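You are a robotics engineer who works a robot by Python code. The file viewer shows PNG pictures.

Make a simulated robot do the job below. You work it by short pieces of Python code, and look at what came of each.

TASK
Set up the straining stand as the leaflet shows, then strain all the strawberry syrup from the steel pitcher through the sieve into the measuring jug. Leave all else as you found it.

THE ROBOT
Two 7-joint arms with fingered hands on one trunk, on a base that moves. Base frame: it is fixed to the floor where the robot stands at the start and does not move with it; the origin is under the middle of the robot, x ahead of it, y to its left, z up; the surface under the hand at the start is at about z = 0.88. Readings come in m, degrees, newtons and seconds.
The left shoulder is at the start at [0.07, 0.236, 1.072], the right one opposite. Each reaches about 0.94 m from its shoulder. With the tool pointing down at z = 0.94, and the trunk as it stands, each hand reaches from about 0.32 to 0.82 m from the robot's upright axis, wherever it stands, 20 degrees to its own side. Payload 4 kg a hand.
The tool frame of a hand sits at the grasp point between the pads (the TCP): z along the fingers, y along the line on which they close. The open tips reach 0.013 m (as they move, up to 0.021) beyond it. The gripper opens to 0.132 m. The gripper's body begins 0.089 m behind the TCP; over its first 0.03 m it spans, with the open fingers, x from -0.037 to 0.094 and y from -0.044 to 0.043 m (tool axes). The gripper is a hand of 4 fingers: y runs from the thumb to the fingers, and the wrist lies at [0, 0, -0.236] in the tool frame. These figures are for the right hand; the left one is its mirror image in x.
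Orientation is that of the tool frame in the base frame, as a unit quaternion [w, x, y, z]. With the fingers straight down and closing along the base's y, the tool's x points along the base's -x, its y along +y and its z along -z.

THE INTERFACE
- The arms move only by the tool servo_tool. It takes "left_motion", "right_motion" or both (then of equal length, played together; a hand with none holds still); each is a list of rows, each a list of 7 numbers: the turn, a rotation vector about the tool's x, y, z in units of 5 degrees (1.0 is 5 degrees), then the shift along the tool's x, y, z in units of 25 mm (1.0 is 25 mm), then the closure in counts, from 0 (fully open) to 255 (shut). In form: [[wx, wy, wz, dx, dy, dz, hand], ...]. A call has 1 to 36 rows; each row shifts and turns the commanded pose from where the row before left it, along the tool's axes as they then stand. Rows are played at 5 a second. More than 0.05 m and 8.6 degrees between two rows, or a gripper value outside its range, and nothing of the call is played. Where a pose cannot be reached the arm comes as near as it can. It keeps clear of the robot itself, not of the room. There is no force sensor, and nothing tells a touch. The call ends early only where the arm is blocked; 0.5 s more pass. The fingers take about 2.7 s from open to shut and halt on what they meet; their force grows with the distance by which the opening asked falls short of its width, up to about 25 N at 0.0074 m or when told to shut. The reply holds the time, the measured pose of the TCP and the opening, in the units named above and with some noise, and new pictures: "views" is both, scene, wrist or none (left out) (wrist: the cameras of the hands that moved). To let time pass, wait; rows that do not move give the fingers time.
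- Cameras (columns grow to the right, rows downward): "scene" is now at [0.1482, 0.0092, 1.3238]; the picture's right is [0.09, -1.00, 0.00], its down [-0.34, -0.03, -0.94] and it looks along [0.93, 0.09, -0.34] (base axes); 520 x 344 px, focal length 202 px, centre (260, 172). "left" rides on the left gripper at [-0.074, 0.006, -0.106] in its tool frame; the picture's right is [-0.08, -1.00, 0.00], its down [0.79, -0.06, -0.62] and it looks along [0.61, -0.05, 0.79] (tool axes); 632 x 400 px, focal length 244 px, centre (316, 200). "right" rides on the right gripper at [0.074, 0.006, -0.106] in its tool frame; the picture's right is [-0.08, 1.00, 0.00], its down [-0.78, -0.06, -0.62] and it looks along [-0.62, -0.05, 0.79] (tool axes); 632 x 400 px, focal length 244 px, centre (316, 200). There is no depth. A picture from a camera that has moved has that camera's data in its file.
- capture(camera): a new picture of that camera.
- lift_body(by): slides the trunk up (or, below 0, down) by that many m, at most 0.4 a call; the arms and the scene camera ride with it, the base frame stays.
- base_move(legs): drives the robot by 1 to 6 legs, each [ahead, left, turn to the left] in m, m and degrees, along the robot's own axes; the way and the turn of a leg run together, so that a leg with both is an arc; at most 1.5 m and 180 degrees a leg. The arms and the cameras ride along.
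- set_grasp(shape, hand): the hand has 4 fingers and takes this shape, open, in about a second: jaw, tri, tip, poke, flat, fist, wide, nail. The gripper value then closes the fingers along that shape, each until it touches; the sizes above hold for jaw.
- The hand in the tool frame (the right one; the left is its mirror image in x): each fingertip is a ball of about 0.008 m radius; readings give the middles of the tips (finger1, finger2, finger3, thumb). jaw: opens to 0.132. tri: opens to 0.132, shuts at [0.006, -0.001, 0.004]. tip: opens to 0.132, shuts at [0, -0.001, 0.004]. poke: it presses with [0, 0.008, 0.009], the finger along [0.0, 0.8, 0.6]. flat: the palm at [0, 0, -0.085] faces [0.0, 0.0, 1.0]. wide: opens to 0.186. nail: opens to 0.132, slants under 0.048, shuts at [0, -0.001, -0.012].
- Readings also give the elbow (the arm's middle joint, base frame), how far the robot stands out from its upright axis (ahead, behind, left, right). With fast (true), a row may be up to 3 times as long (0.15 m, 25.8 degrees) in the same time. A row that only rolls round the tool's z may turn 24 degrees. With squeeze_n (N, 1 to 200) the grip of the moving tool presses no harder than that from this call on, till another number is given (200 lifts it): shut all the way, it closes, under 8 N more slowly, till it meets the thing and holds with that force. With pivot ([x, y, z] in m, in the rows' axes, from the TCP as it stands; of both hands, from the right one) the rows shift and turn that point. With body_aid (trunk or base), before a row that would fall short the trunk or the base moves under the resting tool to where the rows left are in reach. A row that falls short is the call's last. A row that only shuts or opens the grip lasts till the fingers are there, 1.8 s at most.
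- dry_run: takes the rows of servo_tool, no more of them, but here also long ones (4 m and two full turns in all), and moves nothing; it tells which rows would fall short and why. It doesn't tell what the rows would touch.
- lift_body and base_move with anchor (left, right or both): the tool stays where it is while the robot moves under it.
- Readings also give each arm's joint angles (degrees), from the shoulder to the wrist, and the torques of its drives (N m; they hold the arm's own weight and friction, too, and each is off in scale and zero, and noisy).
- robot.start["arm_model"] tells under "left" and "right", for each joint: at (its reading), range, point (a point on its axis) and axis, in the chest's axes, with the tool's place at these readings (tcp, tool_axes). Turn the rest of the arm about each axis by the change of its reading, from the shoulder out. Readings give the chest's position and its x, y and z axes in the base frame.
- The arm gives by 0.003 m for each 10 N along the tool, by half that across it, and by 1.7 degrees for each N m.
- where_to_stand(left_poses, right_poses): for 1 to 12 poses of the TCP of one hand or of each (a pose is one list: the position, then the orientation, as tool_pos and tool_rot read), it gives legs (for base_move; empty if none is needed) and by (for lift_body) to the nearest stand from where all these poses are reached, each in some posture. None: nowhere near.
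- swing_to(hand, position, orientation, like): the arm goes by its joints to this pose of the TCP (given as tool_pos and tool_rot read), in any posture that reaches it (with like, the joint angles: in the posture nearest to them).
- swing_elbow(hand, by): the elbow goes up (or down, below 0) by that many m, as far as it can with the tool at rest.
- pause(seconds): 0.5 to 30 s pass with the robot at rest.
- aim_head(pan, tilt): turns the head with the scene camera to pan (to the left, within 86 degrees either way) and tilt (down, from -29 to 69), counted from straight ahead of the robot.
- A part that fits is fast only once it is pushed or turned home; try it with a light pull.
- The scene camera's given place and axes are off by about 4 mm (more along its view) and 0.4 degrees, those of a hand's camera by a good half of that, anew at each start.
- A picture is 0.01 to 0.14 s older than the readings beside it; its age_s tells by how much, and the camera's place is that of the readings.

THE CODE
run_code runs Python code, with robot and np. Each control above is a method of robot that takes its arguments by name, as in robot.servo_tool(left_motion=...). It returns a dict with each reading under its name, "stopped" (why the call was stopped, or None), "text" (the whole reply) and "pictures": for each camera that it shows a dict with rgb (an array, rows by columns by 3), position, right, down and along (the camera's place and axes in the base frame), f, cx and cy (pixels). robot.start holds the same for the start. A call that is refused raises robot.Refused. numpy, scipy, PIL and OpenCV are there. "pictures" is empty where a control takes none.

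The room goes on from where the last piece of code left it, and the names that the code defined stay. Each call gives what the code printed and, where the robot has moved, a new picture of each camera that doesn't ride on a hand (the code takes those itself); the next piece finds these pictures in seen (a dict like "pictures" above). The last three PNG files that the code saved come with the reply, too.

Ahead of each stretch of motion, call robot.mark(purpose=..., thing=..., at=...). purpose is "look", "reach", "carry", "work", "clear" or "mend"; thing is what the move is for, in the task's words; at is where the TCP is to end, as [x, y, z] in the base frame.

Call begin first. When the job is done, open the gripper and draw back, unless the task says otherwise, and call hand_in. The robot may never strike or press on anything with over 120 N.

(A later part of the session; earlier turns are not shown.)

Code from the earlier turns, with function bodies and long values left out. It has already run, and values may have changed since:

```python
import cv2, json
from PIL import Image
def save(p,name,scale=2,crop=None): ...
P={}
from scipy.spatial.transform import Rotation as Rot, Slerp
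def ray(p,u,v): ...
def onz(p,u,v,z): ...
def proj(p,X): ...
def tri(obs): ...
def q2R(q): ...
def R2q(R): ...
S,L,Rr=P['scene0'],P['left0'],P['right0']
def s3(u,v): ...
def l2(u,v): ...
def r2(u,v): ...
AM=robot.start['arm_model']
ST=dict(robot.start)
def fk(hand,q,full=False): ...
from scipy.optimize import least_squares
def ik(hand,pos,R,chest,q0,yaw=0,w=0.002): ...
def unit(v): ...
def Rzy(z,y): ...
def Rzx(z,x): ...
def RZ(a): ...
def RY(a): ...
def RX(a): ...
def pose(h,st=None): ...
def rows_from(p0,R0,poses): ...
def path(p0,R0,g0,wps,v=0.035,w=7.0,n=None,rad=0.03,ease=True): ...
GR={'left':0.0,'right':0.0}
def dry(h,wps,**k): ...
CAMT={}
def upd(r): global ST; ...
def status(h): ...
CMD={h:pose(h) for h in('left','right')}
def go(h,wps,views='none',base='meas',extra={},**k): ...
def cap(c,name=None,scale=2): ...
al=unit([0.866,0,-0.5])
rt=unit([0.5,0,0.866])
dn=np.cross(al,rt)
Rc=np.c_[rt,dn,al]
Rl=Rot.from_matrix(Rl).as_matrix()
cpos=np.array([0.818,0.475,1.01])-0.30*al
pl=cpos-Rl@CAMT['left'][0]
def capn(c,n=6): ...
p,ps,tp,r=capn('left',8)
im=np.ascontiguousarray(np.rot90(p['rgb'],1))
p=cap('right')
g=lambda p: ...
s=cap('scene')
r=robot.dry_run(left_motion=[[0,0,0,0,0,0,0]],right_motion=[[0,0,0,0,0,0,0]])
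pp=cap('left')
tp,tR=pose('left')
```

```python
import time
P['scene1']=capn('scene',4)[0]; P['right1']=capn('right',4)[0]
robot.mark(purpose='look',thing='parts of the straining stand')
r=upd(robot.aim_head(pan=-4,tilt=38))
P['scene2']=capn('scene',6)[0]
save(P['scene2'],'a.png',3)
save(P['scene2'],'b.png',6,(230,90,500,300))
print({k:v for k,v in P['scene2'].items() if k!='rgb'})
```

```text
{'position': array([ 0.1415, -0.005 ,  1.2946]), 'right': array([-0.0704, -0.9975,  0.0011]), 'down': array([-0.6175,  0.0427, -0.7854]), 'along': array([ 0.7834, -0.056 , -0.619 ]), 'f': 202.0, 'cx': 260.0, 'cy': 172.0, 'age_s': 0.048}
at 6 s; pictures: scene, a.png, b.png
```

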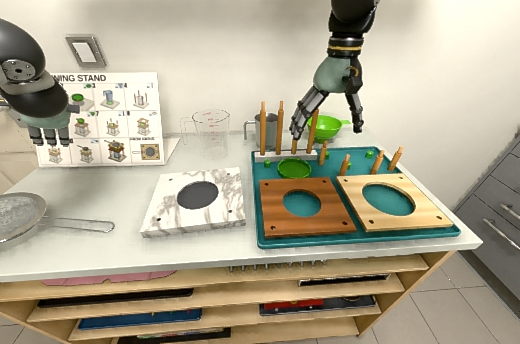

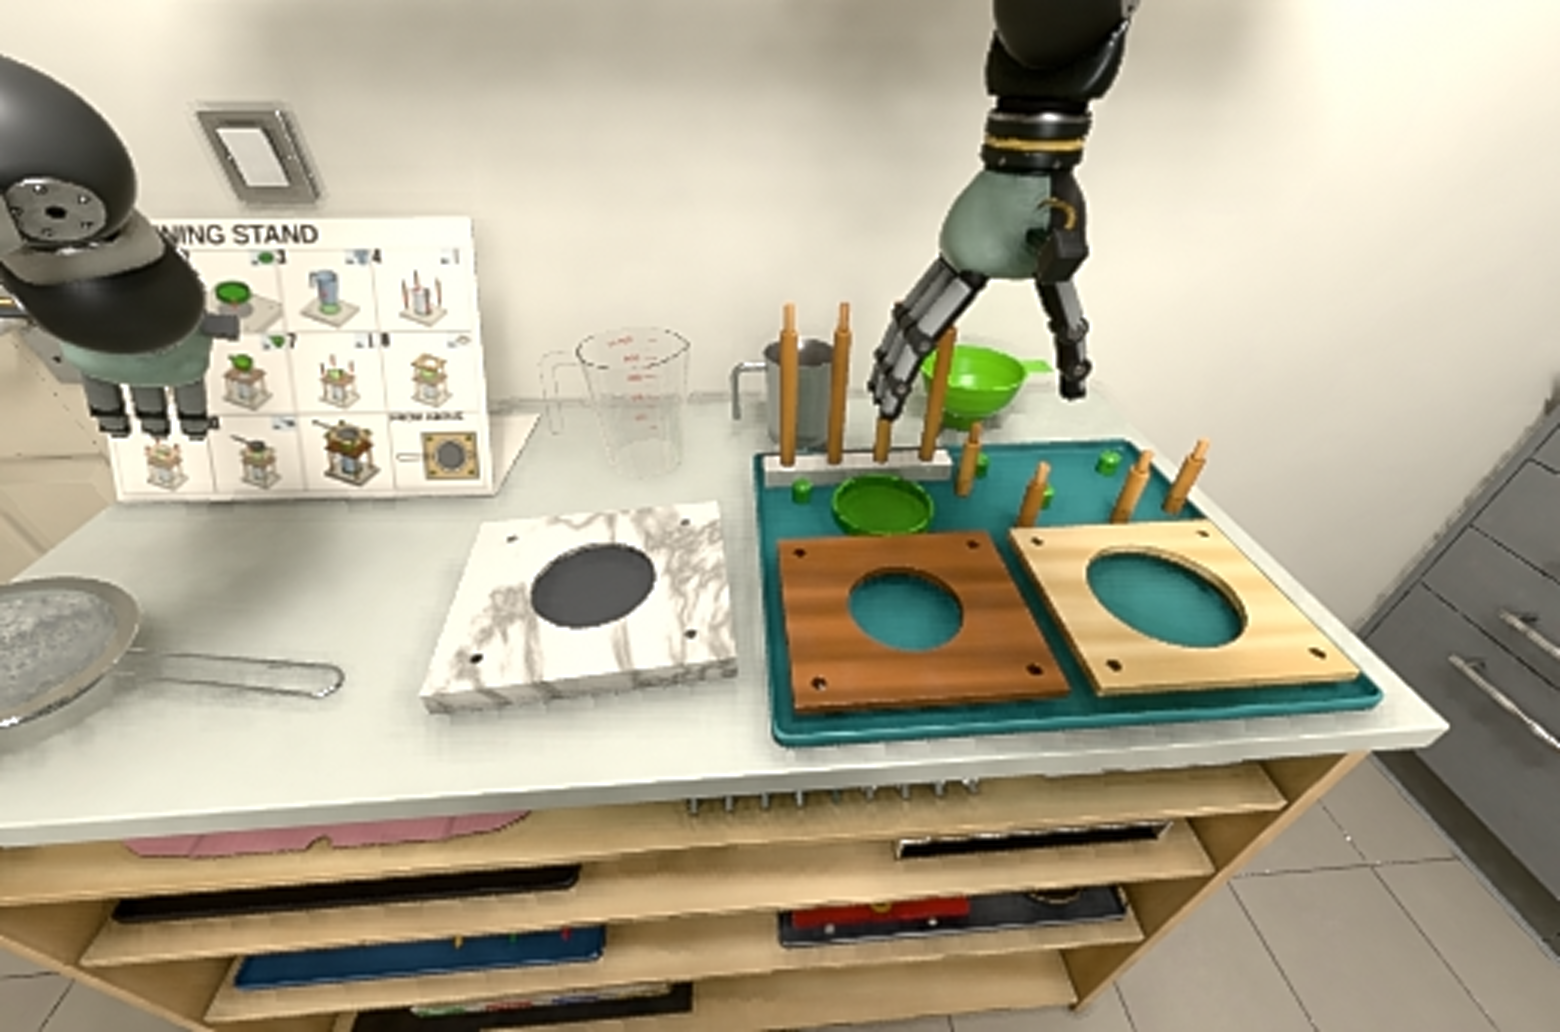

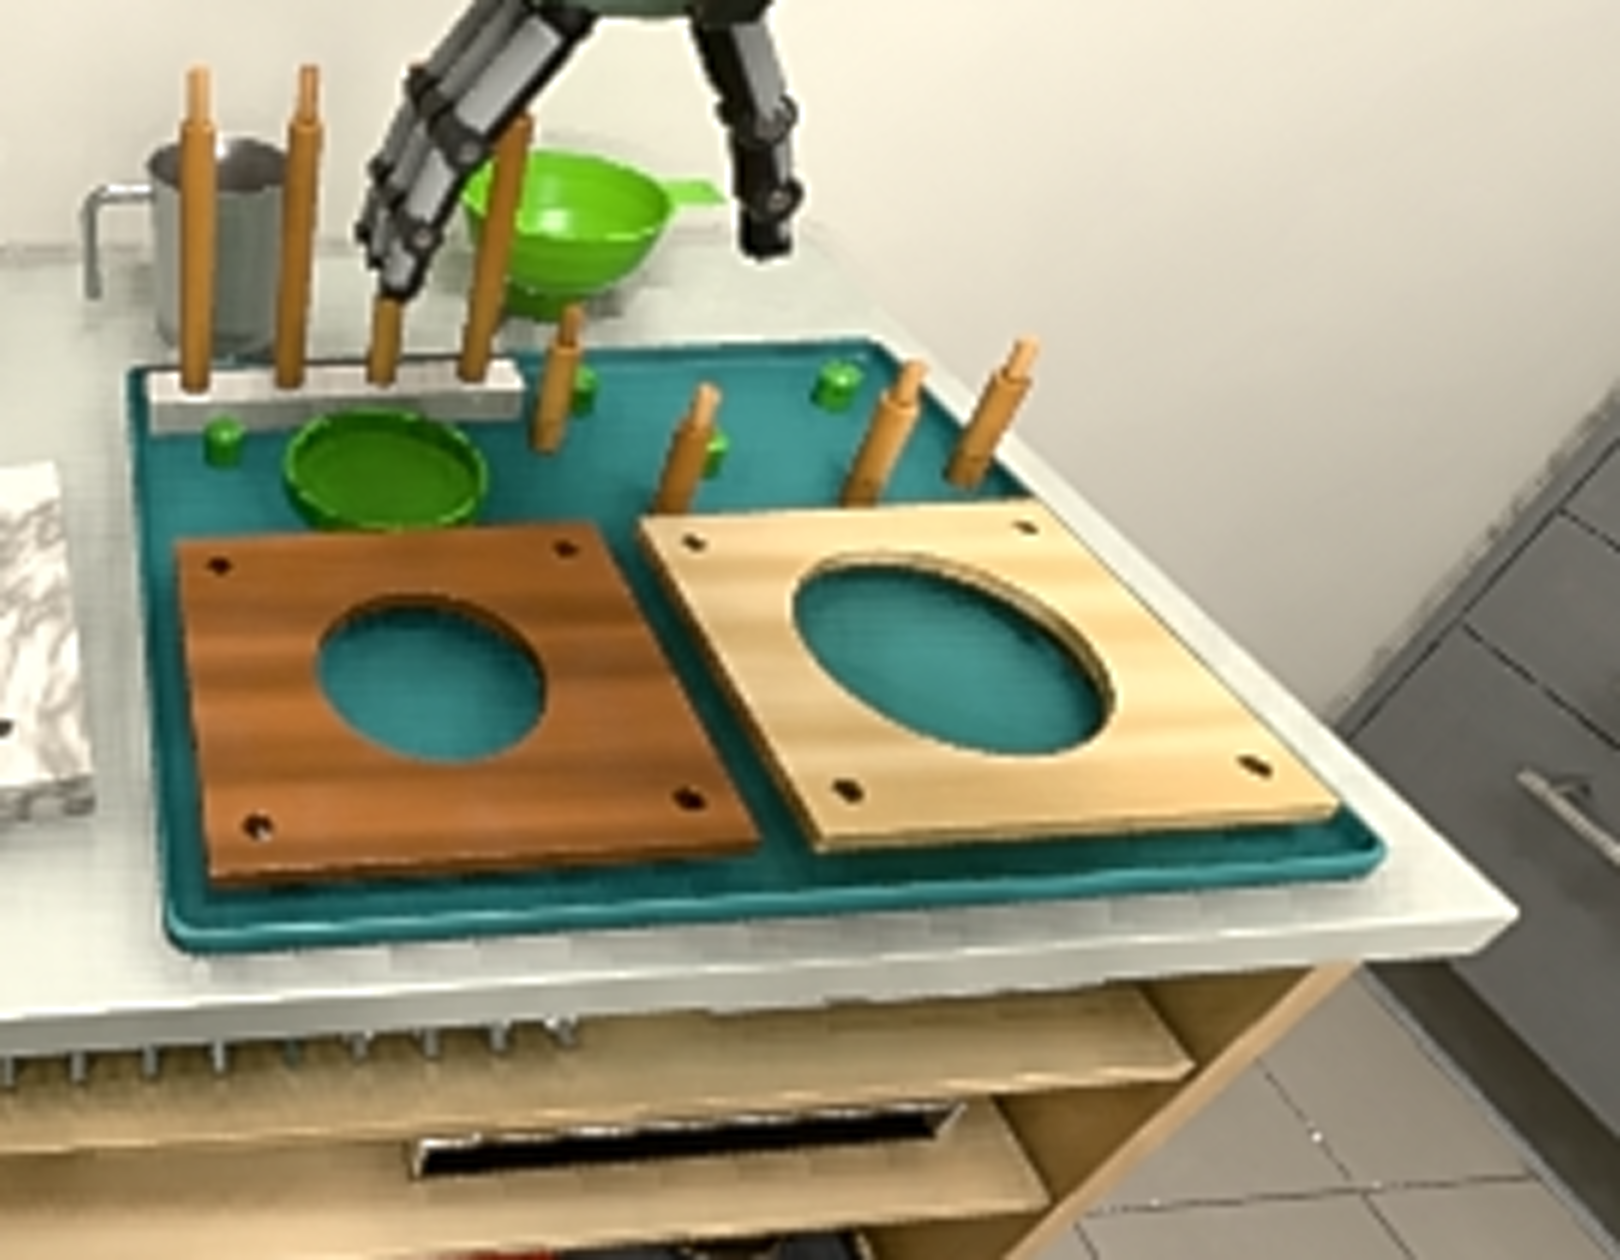

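```python
def camof(n): return 'scene' if n.startswith('s') else ('left' if n.startswith('l') else 'right')
def blob(p,u,v,r=5,dark=True,ch=None,frac=0.5):
    im=p['rgb'].astype(np.float32); gI=im.mean(2) if ch is None else im@np.array(ch,np.float32)
    k=8
    for it in range(2):
        pa=cv2.getRectSubPix(gI,(2*r+1,2*r+1),(float(u),float(v)))
        pa=cv2.resize(pa,None,fx=k,fy=k,interpolation=cv2.INTER_CUBIC)
        if not dark: pa=-pa
        bg=np.median(np.r_[pa[0],pa[-1],pa[:,0],pa[:,-1]]); c=pa.shape[0]//2
        sub=pa[c-k*r//2:c+k*r//2+1,c-k*r//2:c+k*r//2+1]; mn=sub.min()
        m=(pa<mn+(bg-mn)*frac).astype(np.uint8)
        n,lab=cv2.connectedComponents(m); iy,ix=np.unravel_index(sub.argmin(),sub.shape)
        m=(lab==lab[iy+c-k*r//2,ix+c-k*r//2]).astype(np.uint8)
        hull=cv2.convexHull(cv2.findNonZero(m)); M=cv2.moments(hull)
        u=u+((M['m10']/M['m00']+.5)/k-.5-r); v=v+((M['m01']/M['m00']+.5)/k-.5-r)
    return u,v,2*np.sqrt(M['m00']/np.pi)/k
OBS=[]
def ob(pic,name,u,v,s=0.4):
    global OBS
    OBS=[o for o in OBS if not(o[0]==pic and o[1]==name)]+[(pic,name,float(u),float(v),s)]
def hb(pic,name,U,V,sc,r=5,s=0.25):
    u,v,d=blob(P[pic],(U+.5)/sc-.5,(V+.5)/sc-.5,r); ob(pic,name,u,v,s); print(pic,name,round(u,2),round(v,2),round(d,2))
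for n,(U,V) in dict(bNL=(551,879),bNR=(775,882),bFR=(778,744),bFL=(607,743),dNL=(919,972),dFL=(898,795),dFR=(1097,808),dNR=(1192,997),lFL=(1175,814),lFR=(1392,829),lNL=(1300,1008)).items(): hb('scene1',n,U,V,3,5)
for n,(U,V) in dict(bNL=(476,658),bNR=(691,633),bFR=(685,522),bFL=(512,539),dNL=(819,683),dFL=(799,553),dFR=(973,544),dNR=(1035,669),lFL=(1037,541),lFR=(1203,533),lNL=(1114,665),lNR=(1318,653)).items(): hb('scene2',n,U,V,3,5)
for n,(U,V) in dict(bNL=(703,224),bNR=(968,223),dNL=(1064,316),dFL=(1240,64)).items(): hb('left0',n,U,V,2,10)
for n,(U,V) in dict(dFL=(876,199),dFR=(569,222),lFL=(457,231),lFR=(171,253)).items(): hb('right0',n,U,V,2,10)
def zoom(p,box,name,sc=None,pts=[],lines=[],step=10):
    x0,y0,x1,y1=[int(round(b)) for b in box]; H,W=p['rgb'].shape[:2]
    x0=max(0,x0);y0=max(0,y0);x1=min(W,x1);y1=min(H,y1)
    sc=sc or int(min(1500/(x1-x0),1100/(y1-y0)))
    im=cv2.resize(p['rgb'][y0:y1,x0:x1],None,fx=sc,fy=sc,interpolation=cv2.INTER_CUBIC).copy()
    T=lambda u,v:(int(round(((u-x0+.5)*sc-.5)*16)),int(round(((v-y0+.5)*sc-.5)*16)))
    for u in range(-(-x0//step)*step,x1,step):
        a=T(u,y0)[0]//16; cv2.line(im,(a,0),(a,10),(255,0,255),1); cv2.putText(im,str(u),(a-14,24),0,0.45,(255,0,255),1)
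    for v in range(-(-y0//step)*step,y1,step):
        a=T(x0,v)[1]//16; cv2.line(im,(0,a),(10,a),(255,0,255),1); cv2.putText(im,str(v),(12,a+5),0,0.45,(255,0,255),1)
    for q in pts: cv2.circle(im,T(q[0],q[1]),3*16,(255,0,0),-1,cv2.LINE_AA,4)
    for l in lines: cv2.polylines(im,[np.array([T(*q) for q in l],np.int32)],False,(255,0,0),1,cv2.LINE_AA,4)
    if name: Image.fromarray(im).save(name); print(name,'origin',x0,y0,'scale',sc)
    return im
zoom(P['right0'],(40,90,340,250),'a.png',pts=[o[2:4] for o in OBS if o[0]=='right0'])
zoom(P['right0'],(250,90,550,360),'b.png',pts=[o[2:4] for o in OBS if o[0]=='right0'])
zoom(P['left0'],(300,0,632,190),'c.png',pts=[o[2:4] for o in OBS if o[0]=='left0']);
```

```text
scene1 bNL 183.46 292.73 3.44
scene1 bNR 258.05 293.49 3.9
scene1 bFR 258.91 247.64 2.3
scene1 bFL 202.0 247.04 2.39
scene1 dNL 305.76 323.46 5.29
scene1 dFL 298.9 264.45 3.2
scene1 dFR 365.62 269.21 3.22
scene1 dNR 397.32 332.2 5.94
scene1 lFL 391.67 271.09 3.14
scene1 lFR 463.61 276.05 3.36
scene1 lNL 433.58 335.7 5.79
scene2 bNL 158.23 219.17 3.13
scene2 bNR 229.65 210.8 3.08
scene2 bFR 227.81 173.74 2.16
scene2 bFL 170.09 179.26 2.26
scene2 dNL 272.32 227.19 3.68
scene2 dFL 266.16 183.77 2.86
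scene2 dFR 323.72 181.05 2.86
scene2 dNR 344.39 222.76 3.41
scene2 lFL 345.12 180.09 2.31
scene2 lFR 400.64 177.45 2.23
scene2 lNL 370.95 221.35 3.7
scene2 lNR 438.86 217.3 3.44
left0 bNL 351.07 111.47 7.31
left0 bNR 484.0 111.18 7.48
left0 dNL 531.49 157.46 7.04
left0 dFL 619.67 31.62 11.64
right0 dFL 437.51 99.24 9.98
right0 dFR 283.43 111.12 9.15
right0 lFL 228.16 115.3 9.28
right0 lFR 85.54 125.94 8.5
a.png origin 40 90 scale 5
b.png origin 250 90 scale 4
c.png origin 300 0 scale 4
at 6 s; pictures: a.png, b.png, c.png
```

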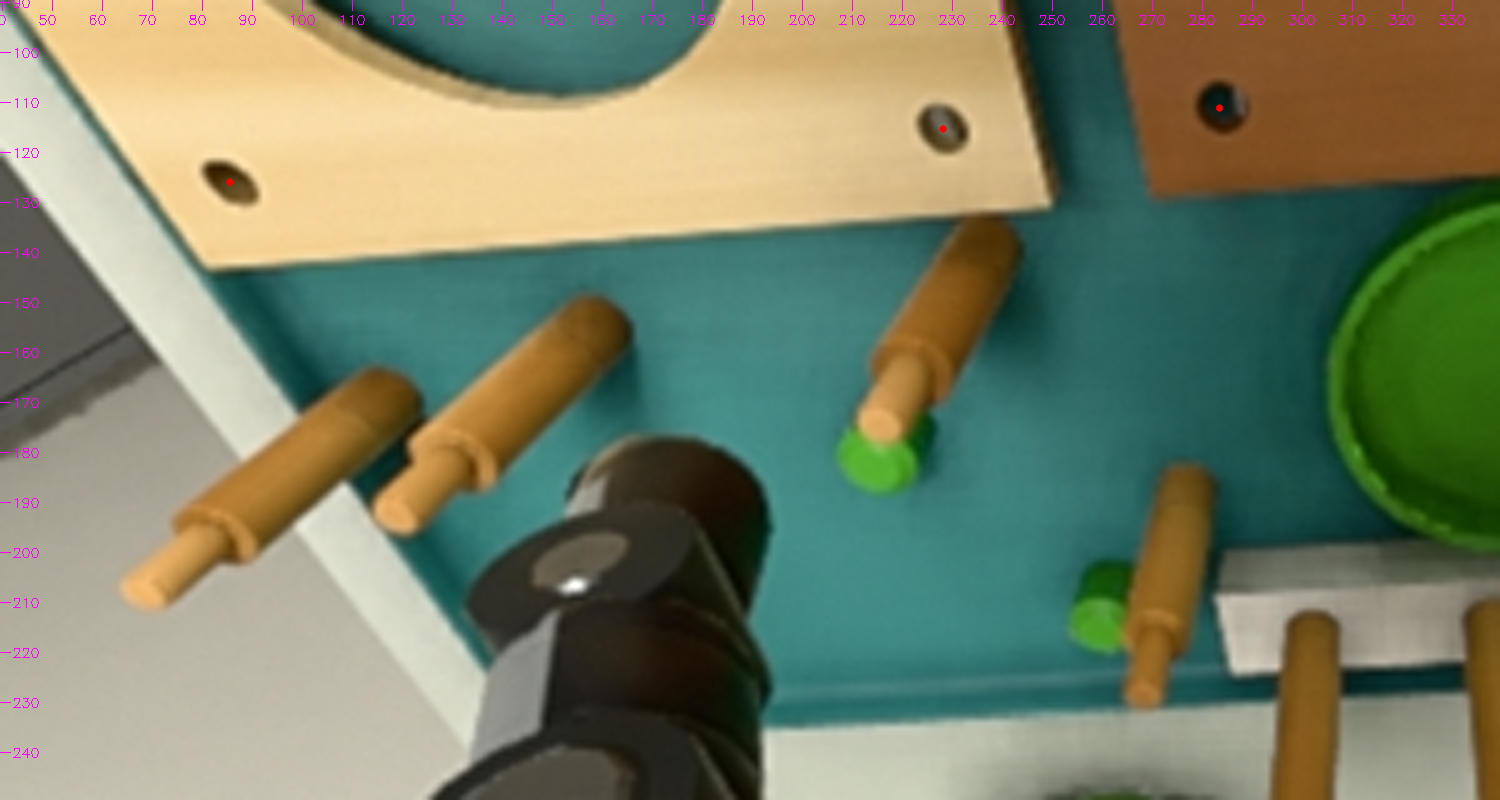

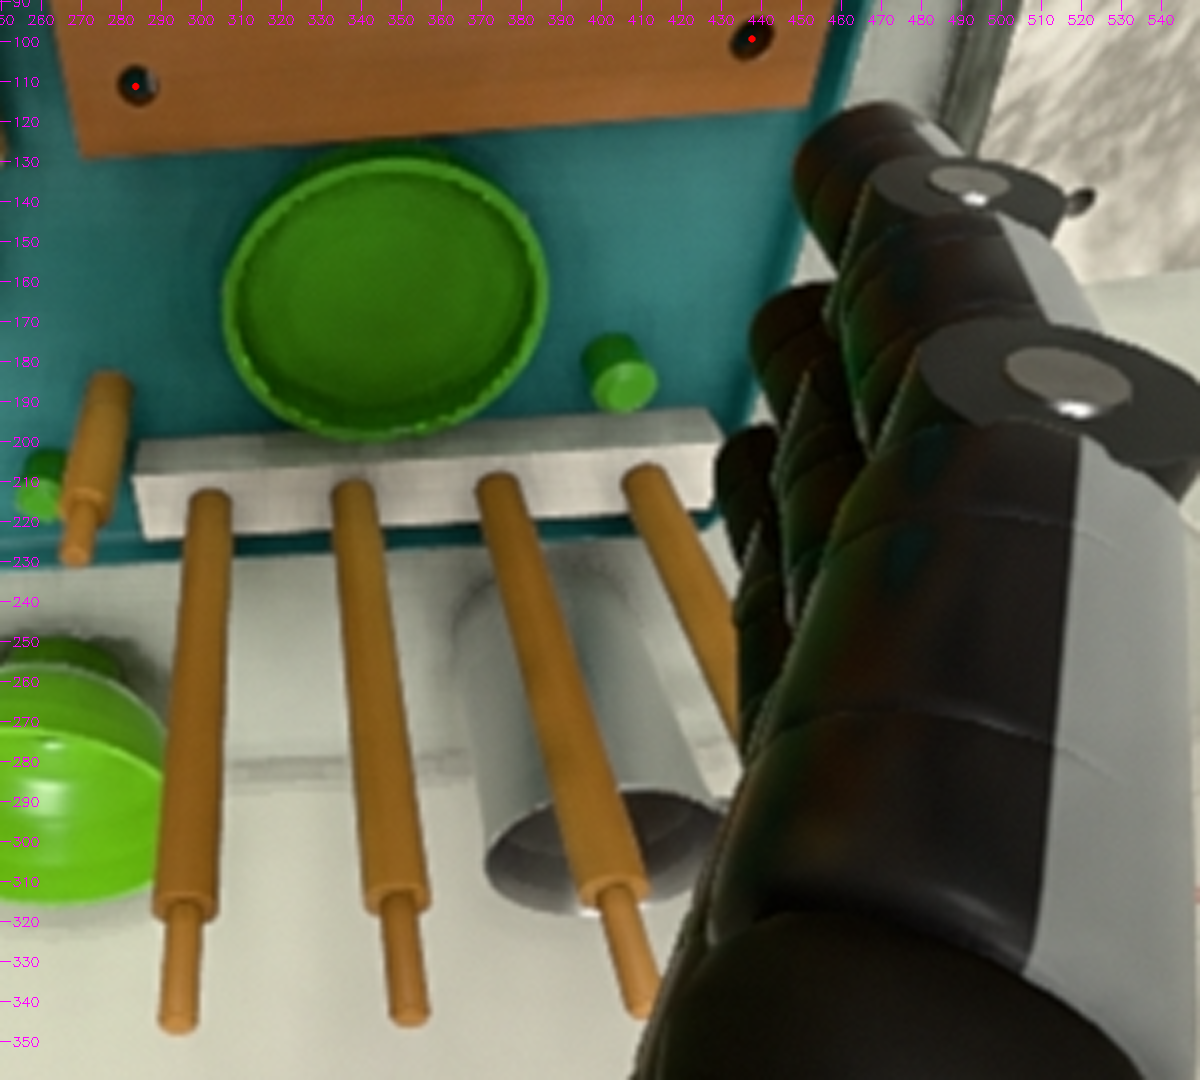

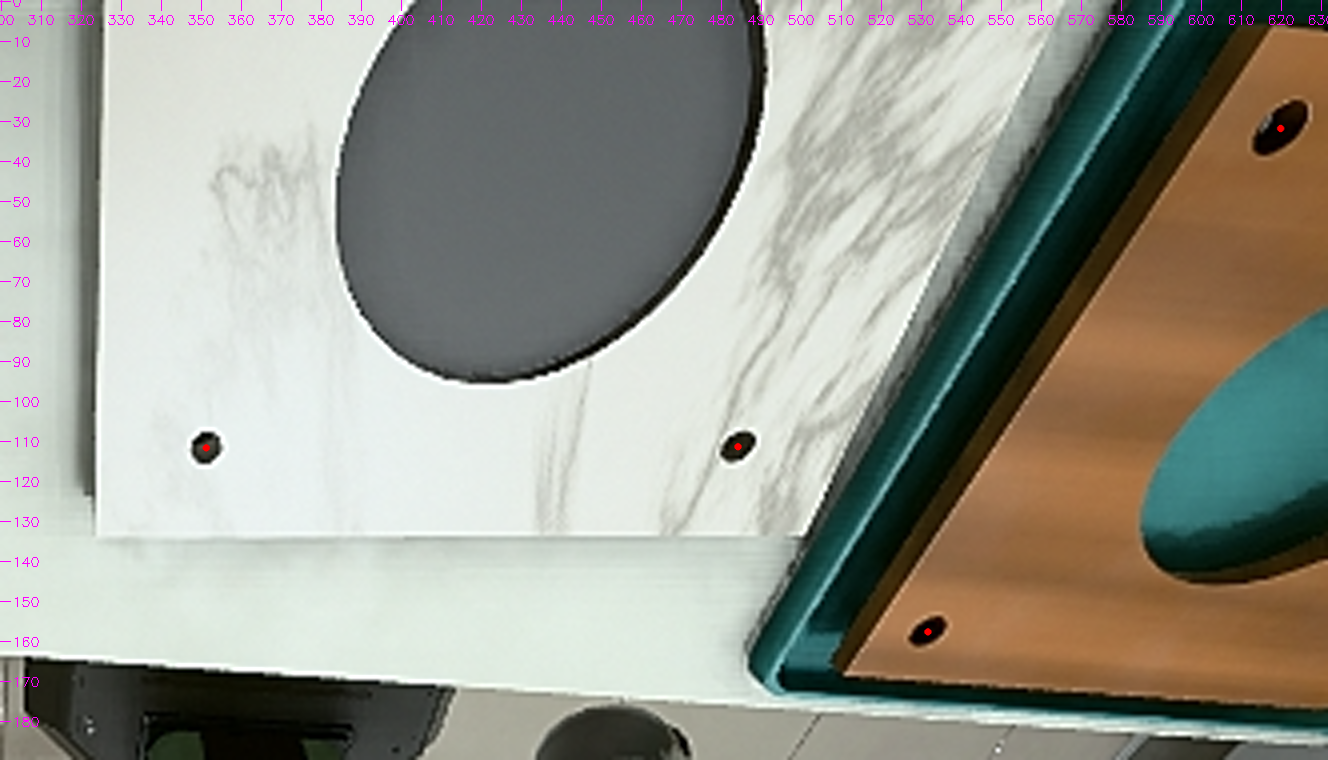

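```python
COR={c:np.zeros(6) for c in('scene','left','right')}
def cam_of(p): return p.get('cam')
for n in P: P[n]['cam']=camof(n)
def campose(p,cor=None):
    c=(cor or COR)[p['cam']]
    M=np.c_[p['right'],p['down'],p['along']]
    U,_,Vt=np.linalg.svd(M);M=U@Vt
    return np.array(p['position'])+M@c[:3],M@Rot.from_rotvec(c[3:6]).as_matrix()
def ray(p,u,v):
    o,M=campose(p); d=M@np.array([(u+.5-p['cx'])/p['f'],(v+.5-p['cy'])/p['f'],1]); return o,d/np.linalg.norm(d)
def proj(p,X,cor=None):
    o,M=campose(p,cor); d=(np.array(X)-o)@M
    return np.stack([p['cx']-.5+p['f']*d[...,0]/d[...,2],p['cy']-.5+p['f']*d[...,1]/d[...,2]],-1)
def cap(c,name=None,n=4,scale=None):
    p=capn(c,n)[0];p['cam']=c;p['st']=dict(ST)
    if name: P[name]=p
    if scale: save(p,name+'.png',scale)
    return p
ob('right0','dFR',284.0,110.9,.3); ob('right0','bFR',519.5,139.8,.5)
def px(pic,name,X,Y,o,sc,s=0.5): ob(pic,name,o[0]+(X+.5)/sc-.5,o[1]+(Y+.5)/sc-.5,s)
px('right0','p4t',178,1023,(250,90),4);px('right0','p3t',410,1017,(250,90),4);px('right0','p2t',643,1009,(250,90),4,.7)
px('scene2','p1t',198,70,(230,90),6);px('scene2','p2t',309,68,(230,90),6)
px('scene1','p2t',951,539,(0,0),3,.7);px('scene1','p3t',1005,541,(0,0),3,.7)
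for n,a,b in(('s1t',(1144,692),(574,310)),('s2t',(880,421),(708,390)),('s3t',(398,514),(915,366)),('s4t',(145,591),(1027,343))):
    px('right0',n,*a,(40,90),5);px('scene2',n,*b,(230,90),6)
for n,a,b in(('lcFL',(1052,207),(640,519)),('lcFR',(205,269),(1035,499)),('dcFR',(1155,197),(592,522))):
    px('right0',n,*a,(40,90),5);px('scene2',n,*b,(230,90),6)
px('right0','dcFL',808,105,(250,90),4);px('scene2','dcFL',177,545,(230,90),6);px('left0','dcFL',1268,27,(300,0),4)
px('left0','dcNL',846,673,(300,0),4);px('scene2','dcNL',210,876,(230,90),6)
px('left0','bcNL',97,535,(300,0),4);px('left0','bcNR',806,535,(300,0),4)
px('scene2','bcNL',420,696,(0,0),3);px('scene2','bcNR',737,658,(0,0),3,.7);px('scene1','bcNL',490,918,(0,0),3)
SAMEZ=[['bNL','bNR','bFR','bFL','bcNL','bcNR'],['dNL','dNR','dFL','dFR','dcFR','dcFL','dcNL'],['lFL','lFR','lNL','lNR','lcFL','lcFR'],['p1t','p2t','p3t','p4t'],['s1t','s2t','s3t','s4t']]
RECT=[['bNL','bNR','bFR','bFL'],['dNL','dNR','dFR','dFL'],['lNL','lNR','lFR','lFL']]
XP={}
def ba(verbose=True,extra=None):
    names=sorted({o[1] for o in OBS}); cams=['scene','left','right']
    for n in names:
        if n not in XP:
            os_=[o for o in OBS if o[1]==n]; zz=1.085 if n[0]=='p' else .975 if n[0]=='s' else .906
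            XP[n]=onz(P[os_[0][0]],os_[0][2],os_[0][3],zz)
    pics=sorted({o[0] for o in OBS})
    x0=np.r_[np.concatenate([COR[c] for c in cams]),np.concatenate([XP[n] for n in names])]
    idx={pc:[o for o in OBS if o[0]==pc] for pc in pics}
    def f(x,show=False):
        cor={c:x[6*i:6*i+6] for i,c in enumerate(cams)}; X=dict(zip(names,x[18:].reshape(-1,3))); r=[]
        for pc in pics:
            os_=idx[pc]; e=proj(P[pc],np.array([X[o[1]] for o in os_]),cor)-np.array([o[2:4] for o in os_])
            if show: print(pc,' '.join('%s(%.1f,%.1f)'%(o[1],*ee) for o,ee in zip(os_,e)))
            r+=list((e/np.array([[o[4]] for o in os_])).ravel())
        for c in cams:
            k=1 if c=='scene' else .6
            r+=list(cor[c][:3]/(np.array([.003,.003,.005])*k))+list(cor[c][3:]/np.radians(.35*k))
        for gz in SAMEZ:
            z=np.array([X[n][2] for n in gz if n in X]); r+=list((z-z.mean())/.0002)
        d=[]
        for a,b,c,e in RECT:
            r+=list((X[a]+X[c]-X[b]-X[e])[:2]/.0001); r.append((np.linalg.norm(X[a]-X[c])-np.linalg.norm(X[b]-X[e]))/.0001)
            d.append([np.linalg.norm(X[a]-X[b]),np.linalg.norm(X[b]-X[c])])
        d=np.array(d); r+=list((d-d.mean(0)).ravel()/.0001)
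        if extra: r+=list(extra(X,cor))
        if show: print('rect',d.mean(0))
        return np.array(r)
    s=least_squares(f,x0,x_scale=1e-3,loss='soft_l1',f_scale=2)
    for i,c in enumerate(cams): COR[c]=s.x[6*i:6*i+6]
    XP.update(dict(zip(names,s.x[18:].reshape(-1,3))))
    if verbose:
        f(s.x,True)
        cov=np.sqrt(np.diag(np.linalg.pinv(s.jac.T@s.jac)))
        for i,c in enumerate(cams): print(c,COR[c][:3]*1000,np.degrees(COR[c][3:]),'+-',cov[6*i:6*i+3]*1000)
        for n in names: print(n,XP[n])
ba()
```

```text
left0 bNL(-0.0,-0.1) bNR(-0.0,0.0) dNL(0.0,-0.1) dFL(-0.0,-0.0) dcFL(0.3,0.0) dcNL(-0.2,0.2) bcNL(0.2,0.2) bcNR(0.0,0.1)
right0 dFL(0.0,0.1) lFL(-0.0,-0.1) lFR(-0.0,0.1) dFR(-0.0,0.0) bFR(-0.0,0.1) p4t(0.0,-0.0) p3t(0.0,-0.0) p2t(-0.0,-0.0) s1t(0.0,-0.0) s2t(0.1,0.0) s3t(0.0,-0.0) s4t(0.1,-0.0) lcFL(-0.1,-0.0) lcFR(0.2,0.0) dcFR(-0.1,-0.0) dcFL(0.1,-0.3)
scene1 bNL(0.1,0.0) bNR(-0.1,-0.0) bFR(-0.0,-0.1) bFL(-0.2,0.1) dNL(0.1,0.1) dFL(0.0,0.1) dFR(-0.0,-0.0) dNR(-0.1,0.0) lFL(0.0,-0.1) lFR(0.1,0.0) lNL(0.0,-0.1) p2t(0.1,-0.3) p3t(0.2,-0.4) bcNL(-0.2,-0.4)
scene2 bNL(0.1,0.1) bNR(0.1,0.1) bFR(0.0,0.0) bFL(0.1,-0.1) dNL(0.1,0.0) dFL(-0.1,0.1) dFR(0.1,0.1) dNR(0.0,0.1) lFL(0.0,0.0) lFR(-0.2,0.0) lNL(-0.1,-0.0) lNR(0.0,-0.0) p1t(0.0,-0.0) p2t(-0.1,0.2) s1t(0.1,-0.0) s2t(0.2,0.1) s3t(0.0,-0.2) s4t(0.2,-0.1) lcFL(-0.3,-0.0) lcFR(0.4,0.2) dcFR(-0.3,-0.0) dcFL(-0.6,-0.6) dcNL(0.2,-0.6) bcNL(-0.2,-0.1) bcNR(-0.1,-0.3)
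rect [0.17   0.1499]
scene [-0.4694 -3.226  -1.3083] [0.0674 0.1808 0.1138] +- [1.4594 1.3401 0.8561]
left [ 0.9641 -0.278  -2.1946] [0.0844 0.1016 0.0029] +- [1.4193 1.5009 1.7178]
right [ 0.9153 -0.8938  1.8139] [ 0.1     0.2135 -0.052 ] +- [1.5078 1.4636 1.4474]
bFL [0.6186 0.2255 0.9087]
bFR [0.6321 0.056  0.9087]
bNL [0.4692 0.2136 0.9087]
bNR [0.4827 0.0441 0.9087]
bcNL [0.4369 0.2449 0.9087]
bcNR [0.4557 0.0058 0.9087]
dFL [ 0.575  -0.0562  0.9107]
dFR [ 0.5746 -0.2261  0.9107]
dNL [ 0.4251 -0.0558  0.9107]
dNR [ 0.4248 -0.2258  0.9107]
dcFL [ 0.5944 -0.0358  0.9106]
dcFR [ 0.5943 -0.2453  0.9107]
dcNL [ 0.4058 -0.0365  0.9107]
lFL [ 0.5745 -0.2903  0.9107]
lFR [ 0.5742 -0.4603  0.9107]
lNL [ 0.4246 -0.29    0.9107]
lNR [ 0.4243 -0.46    0.9107]
lcFL [ 0.5948 -0.2701  0.9107]
lcFR [ 0.5947 -0.4803  0.9107]
p1t [ 0.7427 -0.0587  1.0905]
p2t [ 0.7404 -0.1137  1.0905]
p3t [ 0.7404 -0.1684  1.0905]
p4t [ 0.7394 -0.2239  1.0905]
s1t [ 0.6935 -0.2574  0.9748]
s2t [ 0.6125 -0.2965  0.9748]
s3t [ 0.6276 -0.4086  0.9748]
s4t [ 0.644  -0.4784  0.9748]
at 6 s; pictures: none, as the robot has not moved
```

```python
def circ(c,r,n=72,a0=0,a1=360,axis=None):
    a=np.radians(np.linspace(a0,a1,n)); E=np.c_[np.cos(a),np.sin(a),0*a]*r
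    if axis is not None: E=E@Rzx(axis,[1,0,0]).T
    return np.array(c)+E
def fitcirc(obs,c0,r0,fixz=False,fixr=False):
    def f(x):
        r=[]
        for p,pts in obs:
            C=proj(p,circ(x[:3],x[3],1441))
            for q in pts:
                d=np.linalg.norm(C-q,axis=1);i=d.argmin();j=i+1 if i<1440 else 1
                t=unit(C[j]-C[i]); e=q-C[i]; r.append(t[0]*e[1]-t[1]*e[0])
        if fixz: r.append((x[2]-c0[2])*1e5)
        if fixr: r.append((x[3]-r0)*1e5)
        return r
    s=least_squares(f,np.r_[c0,r0],x_scale=1e-3,loss='soft_l1',f_scale=.5,diff_step=1e-5)
    return s.x,np.sqrt(np.mean(s.fun**2))
def Z(o,sc,pts): return [np.array([o[0]+(X+.5)/sc-.5,o[1]+(Y+.5)/sc-.5]) for X,Y in pts]
dish,e=fitcirc([(P['right0'],Z((250,90),4,[(222,310),(548,285),(370,441),(400,155),(258,222),(500,383),(272,406),(505,196)])),
 (P['scene2'],Z((230,90),6,[(282,474),(489,478),(385,408),(305,434),(460,430),(465,514),(312,513)]))],[.66,-.14,.9],.047);print('dish',dish,e)
BC=np.mean([XP[n] for n in RECT[0]],0);print('BC',BC,'yaw',np.degrees(np.arctan2(*(XP['bFL']-XP['bNL'])[1::-1])))
print('recess',fitcirc([(P['left0'],Z((300,0),4,[(335,220),(490,383),(767,60),(404,0),(375,335),(630,343),(730,210)]))],BC,.05,fixz=True))
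print('darkhole',fitcirc([(P['scene2'],Z((230,90),6,[(316,655),(548,685),(460,762),(420,592),(360,732)]))],[.5,-.14,.9107],.05,fixz=True))
print('lighthole',fitcirc([(P['scene2'],Z((230,90),6,[(793,600),(1118,700),(1040,755),(885,549),(880,700)]))],[.5,-.375,.9107],.06,fixz=True))
zoom(P['scene2'],(170,90,360,180),'a.png',8)
zoom(P['scene1'],(210,165,400,255),'b.png',8)
zoom(P['right0'],(190,230,632,340),'c.png',4);
```

```text
dish [ 0.6605 -0.1558  0.8997  0.055 ] 0.568518117252233
BC [0.5506 0.1348 0.9087] yaw 4.55493045778746
recess (array([0.5513, 0.1351, 0.9087, 0.0564]), np.float64(1.0203844799111537))
darkhole (array([ 0.5001, -0.1415,  0.9107,  0.0499]), np.float64(0.11734765934422492))
lighthole (array([ 0.5009, -0.3775,  0.9107,  0.0643]), np.float64(0.6181358878975479))
a.png origin 170 90 scale 8
b.png origin 210 165 scale 8
c.png origin 190 230 scale 4
at 6 s; pictures: a.png, b.png, c.png
```

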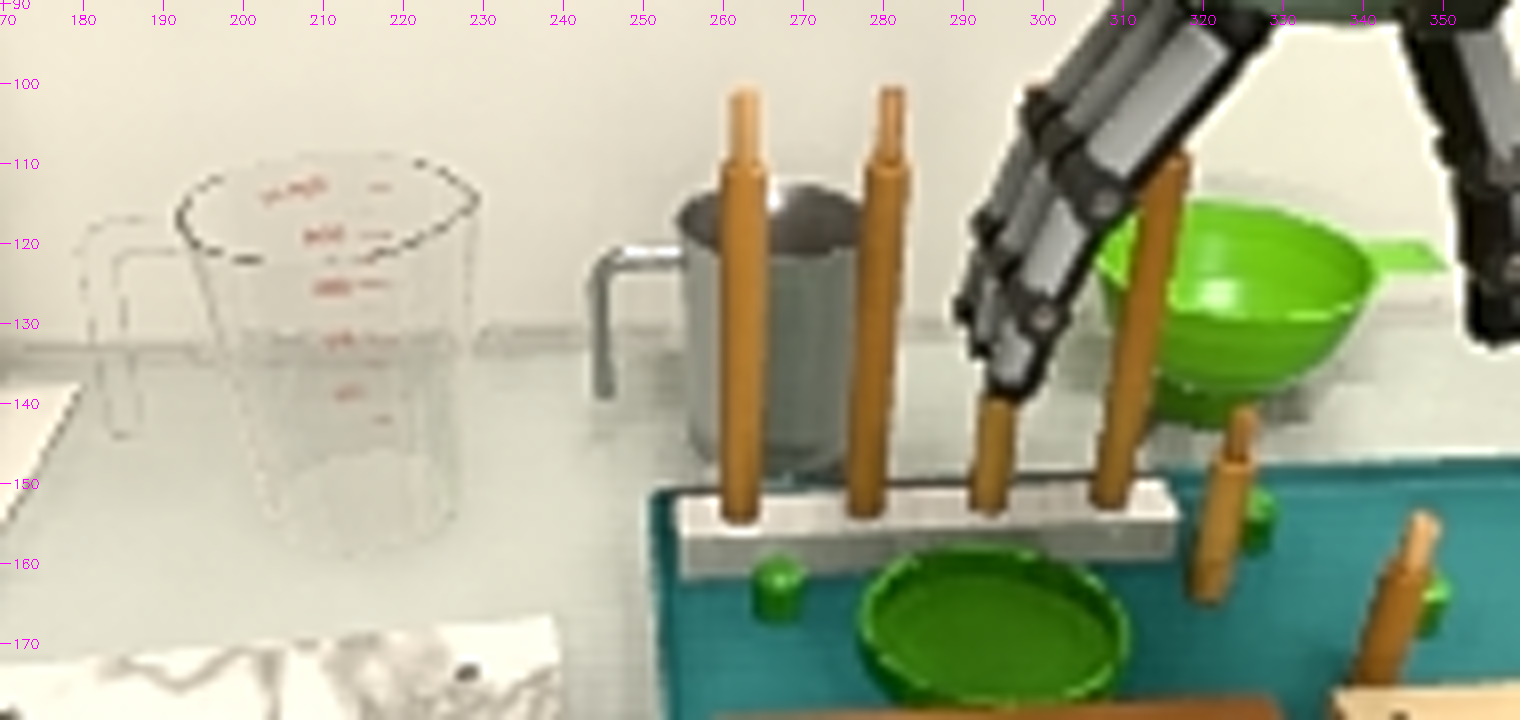

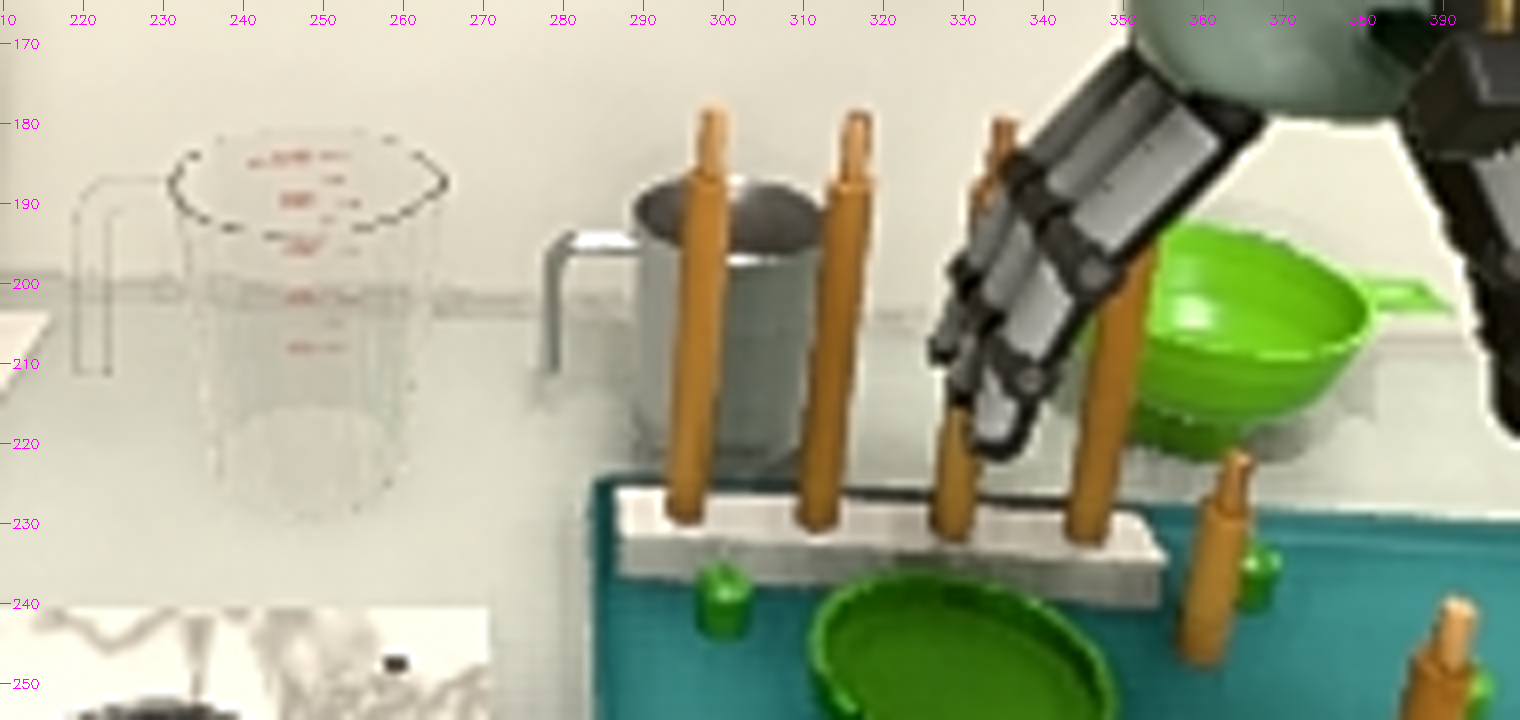

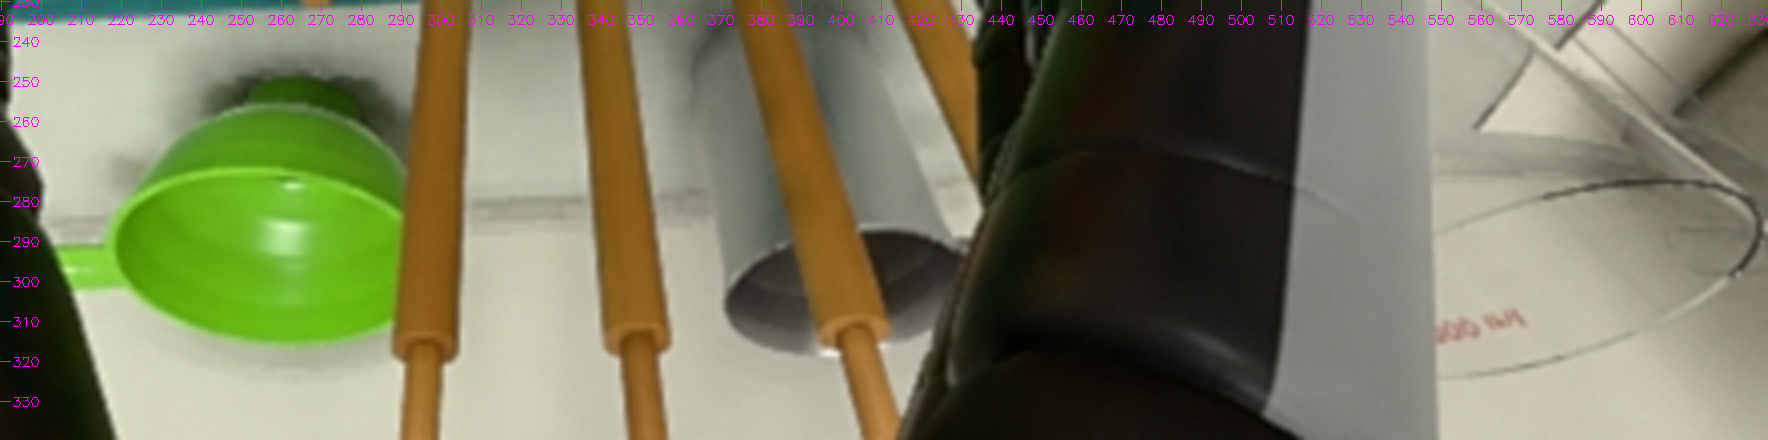

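```python
A2=lambda pts:Z((170,90),8,pts);A1=lambda pts:Z((210,165),8,pts);AR=lambda pts:Z((190,230),4,pts)
S1,S2,R0=P['scene1'],P['scene2'],P['right0']
jug,e=fitcirc([(S2,A2([(179,215),(215,179),(250,260),(378,254),(421,162),(203,249)])),(S1,A1([(172,188),(232,228),(385,218),(391,140),(192,154),(275,237)])),(R0,AR([(1680,181),(1760,232),(1735,275),(1560,195),(1500,372),(1640,330)]))],[.8,.11,1.02],.055);print('jug rim',jug,e)
print('jug bottom',fitcirc([(S2,A2([(272,525),(360,557),(450,522),(370,453)])),(S1,A1([(218,470),(310,517),(390,482),(310,405)]))],[jug[0],jug[1],.885],.04,fixz=True))
pit,e=fitcirc([(S2,A2([(679,218),(810,185),(800,254),(700,196)])),(S1,A1([(635,210),(760,260),(780,181),(660,188)])),(R0,AR([(725,305),(880,229),(800,354),(750,262)]))],[.85,-.08,1.0],.04);print('pitcher rim',pit,e)
fun,e=fitcirc([(S2,A2([(1378,272),(1240,201),(1260,320),(1340,231)])),(S1,A1([(1374,305),(1220,225),(1270,360),(1320,252)])),(R0,AR([(107,245),(250,167),(280,345),(150,308),(370,195)]))],[.87,-.3,.97],.06);print('funnel rim',fun,e)
print('funnel tab',tri([(S2,*A2([(1436,257)])[0]),(S1,*A1([(1438,297)])[0])]),onz(S2,*A2([(1436,257)])[0],fun[2]))
print('funnel foot',onz(S2,*A2([(1215,430)])[0],.885),onz(R0,*AR([(305,76)])[0],.885))
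print('wall',onz(S2,*A2([(560,343)])[0],.885),onz(R0,*AR([(560,212)])[0],.885))
print('cap1',tri([(S2,*A2([(778,570)])[0]),(S1,*A1([(724,580)])[0]),(R0,*Z((250,90),4,[(628,386)])[0])]))
zc=.906
print('cap2',onz(R0,*Z((40,90),5,[(1102,624)])[0],zc),'cap3',onz(R0,*Z((40,90),5,[(878,458)])[0],zc),'cap4',onz(S2,*Z((230,90),6,[(840,373)])[0],zc))
print('rack',tri([(S2,*A2([(1180,517)])[0]),(S1,*A1([(1166,556)])[0]),(R0,*Z((250,90),4,[(132,474)])[0])]),tri([(S2,*A2([(680,578)])[0]),(S1,*A1([(616,574)])[0]),(R0,*Z((250,90),4,[(707,408)])[0])]))
print('shoulder p4',tri([(S2,*A2([(1165,158)])[0]),(R0,*AR([(426,344)])[0])]),'p2',tri([(S2,*A2([(887,166)])[0]),(R0,*AR([(854,328)])[0])]))
print('table edge',onz(S2,*s3(1447,727)[1:],.885),onz(S2,*s3(0,829)[1:],.885),tri([(S2,*s3(429,712)[1:]),(S1,*s3(494,941)[1:])]))
# marble lower corner
o,d=ray(S2,*s3(429,712)[1:]); t=(XP['bcNL'][0]-o[0])/d[0]; print('marble foot',o+t*d)
for n,a in (('s1',(1187,483)),('s2',(986,246)),('s3',(597,325)),('s4',(385,397))):
    o,d=ray(R0,*Z((40,90),5,[a])[0]); X=XP[n+'t']; t=np.linalg.norm(X[:2]-o[:2])/np.linalg.norm(d[:2]); print(n,'foot',o+t*d)
for n,a in (('s1',(1157,628)),('s2',(912,368)),('s3',(454,459)),('s4',(215,535))):
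    o,d=ray(R0,*Z((40,90),5,[a])[0]); X=XP[n+'t']; t=np.linalg.norm(X[:2]-o[:2])/np.linalg.norm(d[:2]); print(n,'shoulder',o+t*d)
o,M=campose(R0); dep=(XP['p4t']-[0,0,.028]-o)@M[:,2]; print('post dia',62/4*dep/244.4,'peg',39/4*((XP['p4t']-o)@M[:,2])/244.4)
```

```text
jug rim [0.8001 0.1132 1.0284 0.0576] 0.2103383515307403
jug bottom (array([0.7949, 0.1123, 0.885 , 0.0444]), np.float64(0.22598172357588395))
pitcher rim [ 0.8417 -0.0833  0.9982  0.0446] 0.350293892031157
funnel rim [ 0.8578 -0.3088  0.9659  0.0676] 0.3111130432184804
funnel tab (array([ 0.8504, -0.4066,  0.9661]), [array([ 0.1, -0. ]), array([-0.1,  0. ])]) [ 0.8505 -0.4063  0.9659]
funnel foot [ 0.8313 -0.3064  0.885 ] [ 0.8327 -0.3032  0.885 ]
wall [0.9489 0.0225 0.885 ] [ 0.9518 -0.1886  0.885 ]
cap1 (array([ 0.6924, -0.0708,  0.9081]), [array([0.1, 0.1]), array([0.1, 0. ]), array([0.3, 0.3])])
cap2 [ 0.7297 -0.2881  0.906 ] cap3 [ 0.6644 -0.3369  0.906 ] cap4 [ 0.7255 -0.4449  0.906 ]
rack (array([ 0.7159, -0.2491,  0.9121]), [array([ 0.2, -0.3]), array([0.2, 0.5]), array([0.6, 0.5])]) (array([ 0.7209, -0.0303,  0.886 ]), [array([-0.1,  0. ]), array([0.2, 0. ]), array([0.1, 0.1])])
shoulder p4 (array([ 0.742 , -0.2238,  1.061 ]), [array([0.1, 0.2]), array([0.3, 0.6])]) p2 (array([ 0.7368, -0.1133,  1.0634]), [array([0. , 0.1]), array([0.1, 0.2])])
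table edge [ 0.3683 -0.534   0.885 ] [0.3679 0.4968 0.885 ] (array([0.4168, 0.2288, 0.9151]), [array([-0.2,  0.2]), array([ 0.2, -0.2])])
marble foot [0.4369 0.2453 0.8876]
s1 foot [ 0.6933 -0.2578  0.8854]
s2 foot [ 0.6125 -0.2965  0.8887]
s3 foot [ 0.6272 -0.4089  0.8881]
s4 foot [ 0.6439 -0.4784  0.8892]
s1 shoulder [ 0.6934 -0.2576  0.9513]
s2 shoulder [ 0.6125 -0.2965  0.9529]
s3 shoulder [ 0.6273 -0.4088  0.9538]
s4 shoulder [ 0.6441 -0.4784  0.9537]
post dia 0.016283817788331757 peg 0.009361778255078532
at 6 s; pictures: none, as the robot has not moved
```

```python
def down(yaw=0,tilt=0,tdir=0):
    """tool pointing down, y axis = +Y turned by yaw; leaned by tilt so that z points toward heading tdir"""
    R=RZ(yaw)@np.array([[-1,0,0],[0,1,0],[0,0,-1.]])
    ax=np.array([np.sin(np.radians(tdir)),-np.cos(np.radians(tdir)),0])
    return Rot.from_rotvec(ax*np.radians(tilt)).as_matrix()@R
SEEDS={'right':[[147,12,-137,75,-83,60,40],[100,30,-100,60,-40,80,0],[80,40,-60,60,0,90,0],[60,20,0,70,0,0,0]],
       'left':[[147,12,-137,75,-83,60,40],[100,30,-100,60,-40,80,0],[80,40,-60,60,0,90,0],[60,20,0,70,0,0,0]]}
def margin(h,pos,R,chest):
    rg=np.array(AM[h]['range']);best=None
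    for q0 in SEEDS[h][:3]:
        q,ep,er=ik(h,pos,R,chest,np.array(q0,float),w=0.001)
        if ep<.0005 and er<.2:
            m=np.min(np.minimum(q-rg[:,0],rg[:,1]-q))
            if best is None or m>best[0]: best=(m,q)
    return best
keys=dict(dish=([.66,-.156,.903],down(10)),dishP=([.55,.135,.92],down(10)),p1=([.74,-.06,1.04],down(90)),p4up=([.74,-.224,1.12],down(90)),
 FL=([.62,.225,1.04],down(45)),NL=([.47,.214,1.06],down(45)),s4=([.644,-.478,.94],down(0)),cap4=([.7255,-.445,.905],down(0)),
 FLtop=([.62,.225,1.2],down(45)),NRtop=([.48,.044,1.22],down(45)),plate=([.425,-.14,.915],down(90)),fun=([.858,-.309,.96],down(0,25,0)))
for bx,by in((0,0),(0.05,0.08)):
  for dz in(0,.12,.24):
    ch=np.array([.007+bx,by,1.0715+dz]);print('base',bx,by,'dz',dz)
    out=[]
    for k,(p_,R_) in keys.items():
        b=margin('right',p_,R_,ch); out.append('%s:%s'%(k,'--' if b is None else '%d/e%d'%(b[0],b[1][3])))
    print('  ',' '.join(out))
```

```text
base 0 0 dz 0
   dish:9/e64 dishP:2/e56 p1:-- p4up:-- FL:-- NL:-- s4:-- cap4:-- FLtop:-- NRtop:0/e63 plate:19/e124 fun:--
base 0 0 dz 0.12
   dish:15/e64 dishP:4/e58 p1:-- p4up:-- FL:-- NL:-- s4:8/e48 cap4:-- FLtop:-- NRtop:16/e76 plate:18/e125 fun:0/e16
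base 0 0 dz 0.24
   dish:20/e57 dishP:2/e51 p1:-- p4up:-- FL:-- NL:-- s4:17/e46 cap4:-- FLtop:-- NRtop:18/e90 plate:20/e118 fun:--
base 0.05 0.08 dz 0
   dish:9/e83 dishP:15/e87 p1:-- p4up:-- FL:-- NL:10/e77 s4:-- cap4:-- FLtop:-- NRtop:-- plate:7/e136 fun:11/e31
base 0.05 0.08 dz 0.12
   dish:15/e82 dishP:21/e90 p1:0/e50 p4up:-- FL:-- NL:13/e89 s4:4/e50 cap4:-- FLtop:-- NRtop:9/e96 plate:6/e137 fun:25/e40
base 0.05 0.08 dz 0.24
   dish:21/e77 dishP:19/e83 p1:0/e58 p4up:0/e53 FL:-- NL:12/e92 s4:15/e49 cap4:-- FLtop:-- NRtop:19/e110 plate:13/e130 fun:33/e35
at 6 s; pictures: none, as the robot has not moved
```

```python
robot.mark(purpose='look',thing='room in front of the base')
r=upd(robot.aim_head(pan=-4,tilt=58))
p=cap('scene','scene3',scale=3)
```

```text
at 7 s; pictures: scene, scene3.png
```

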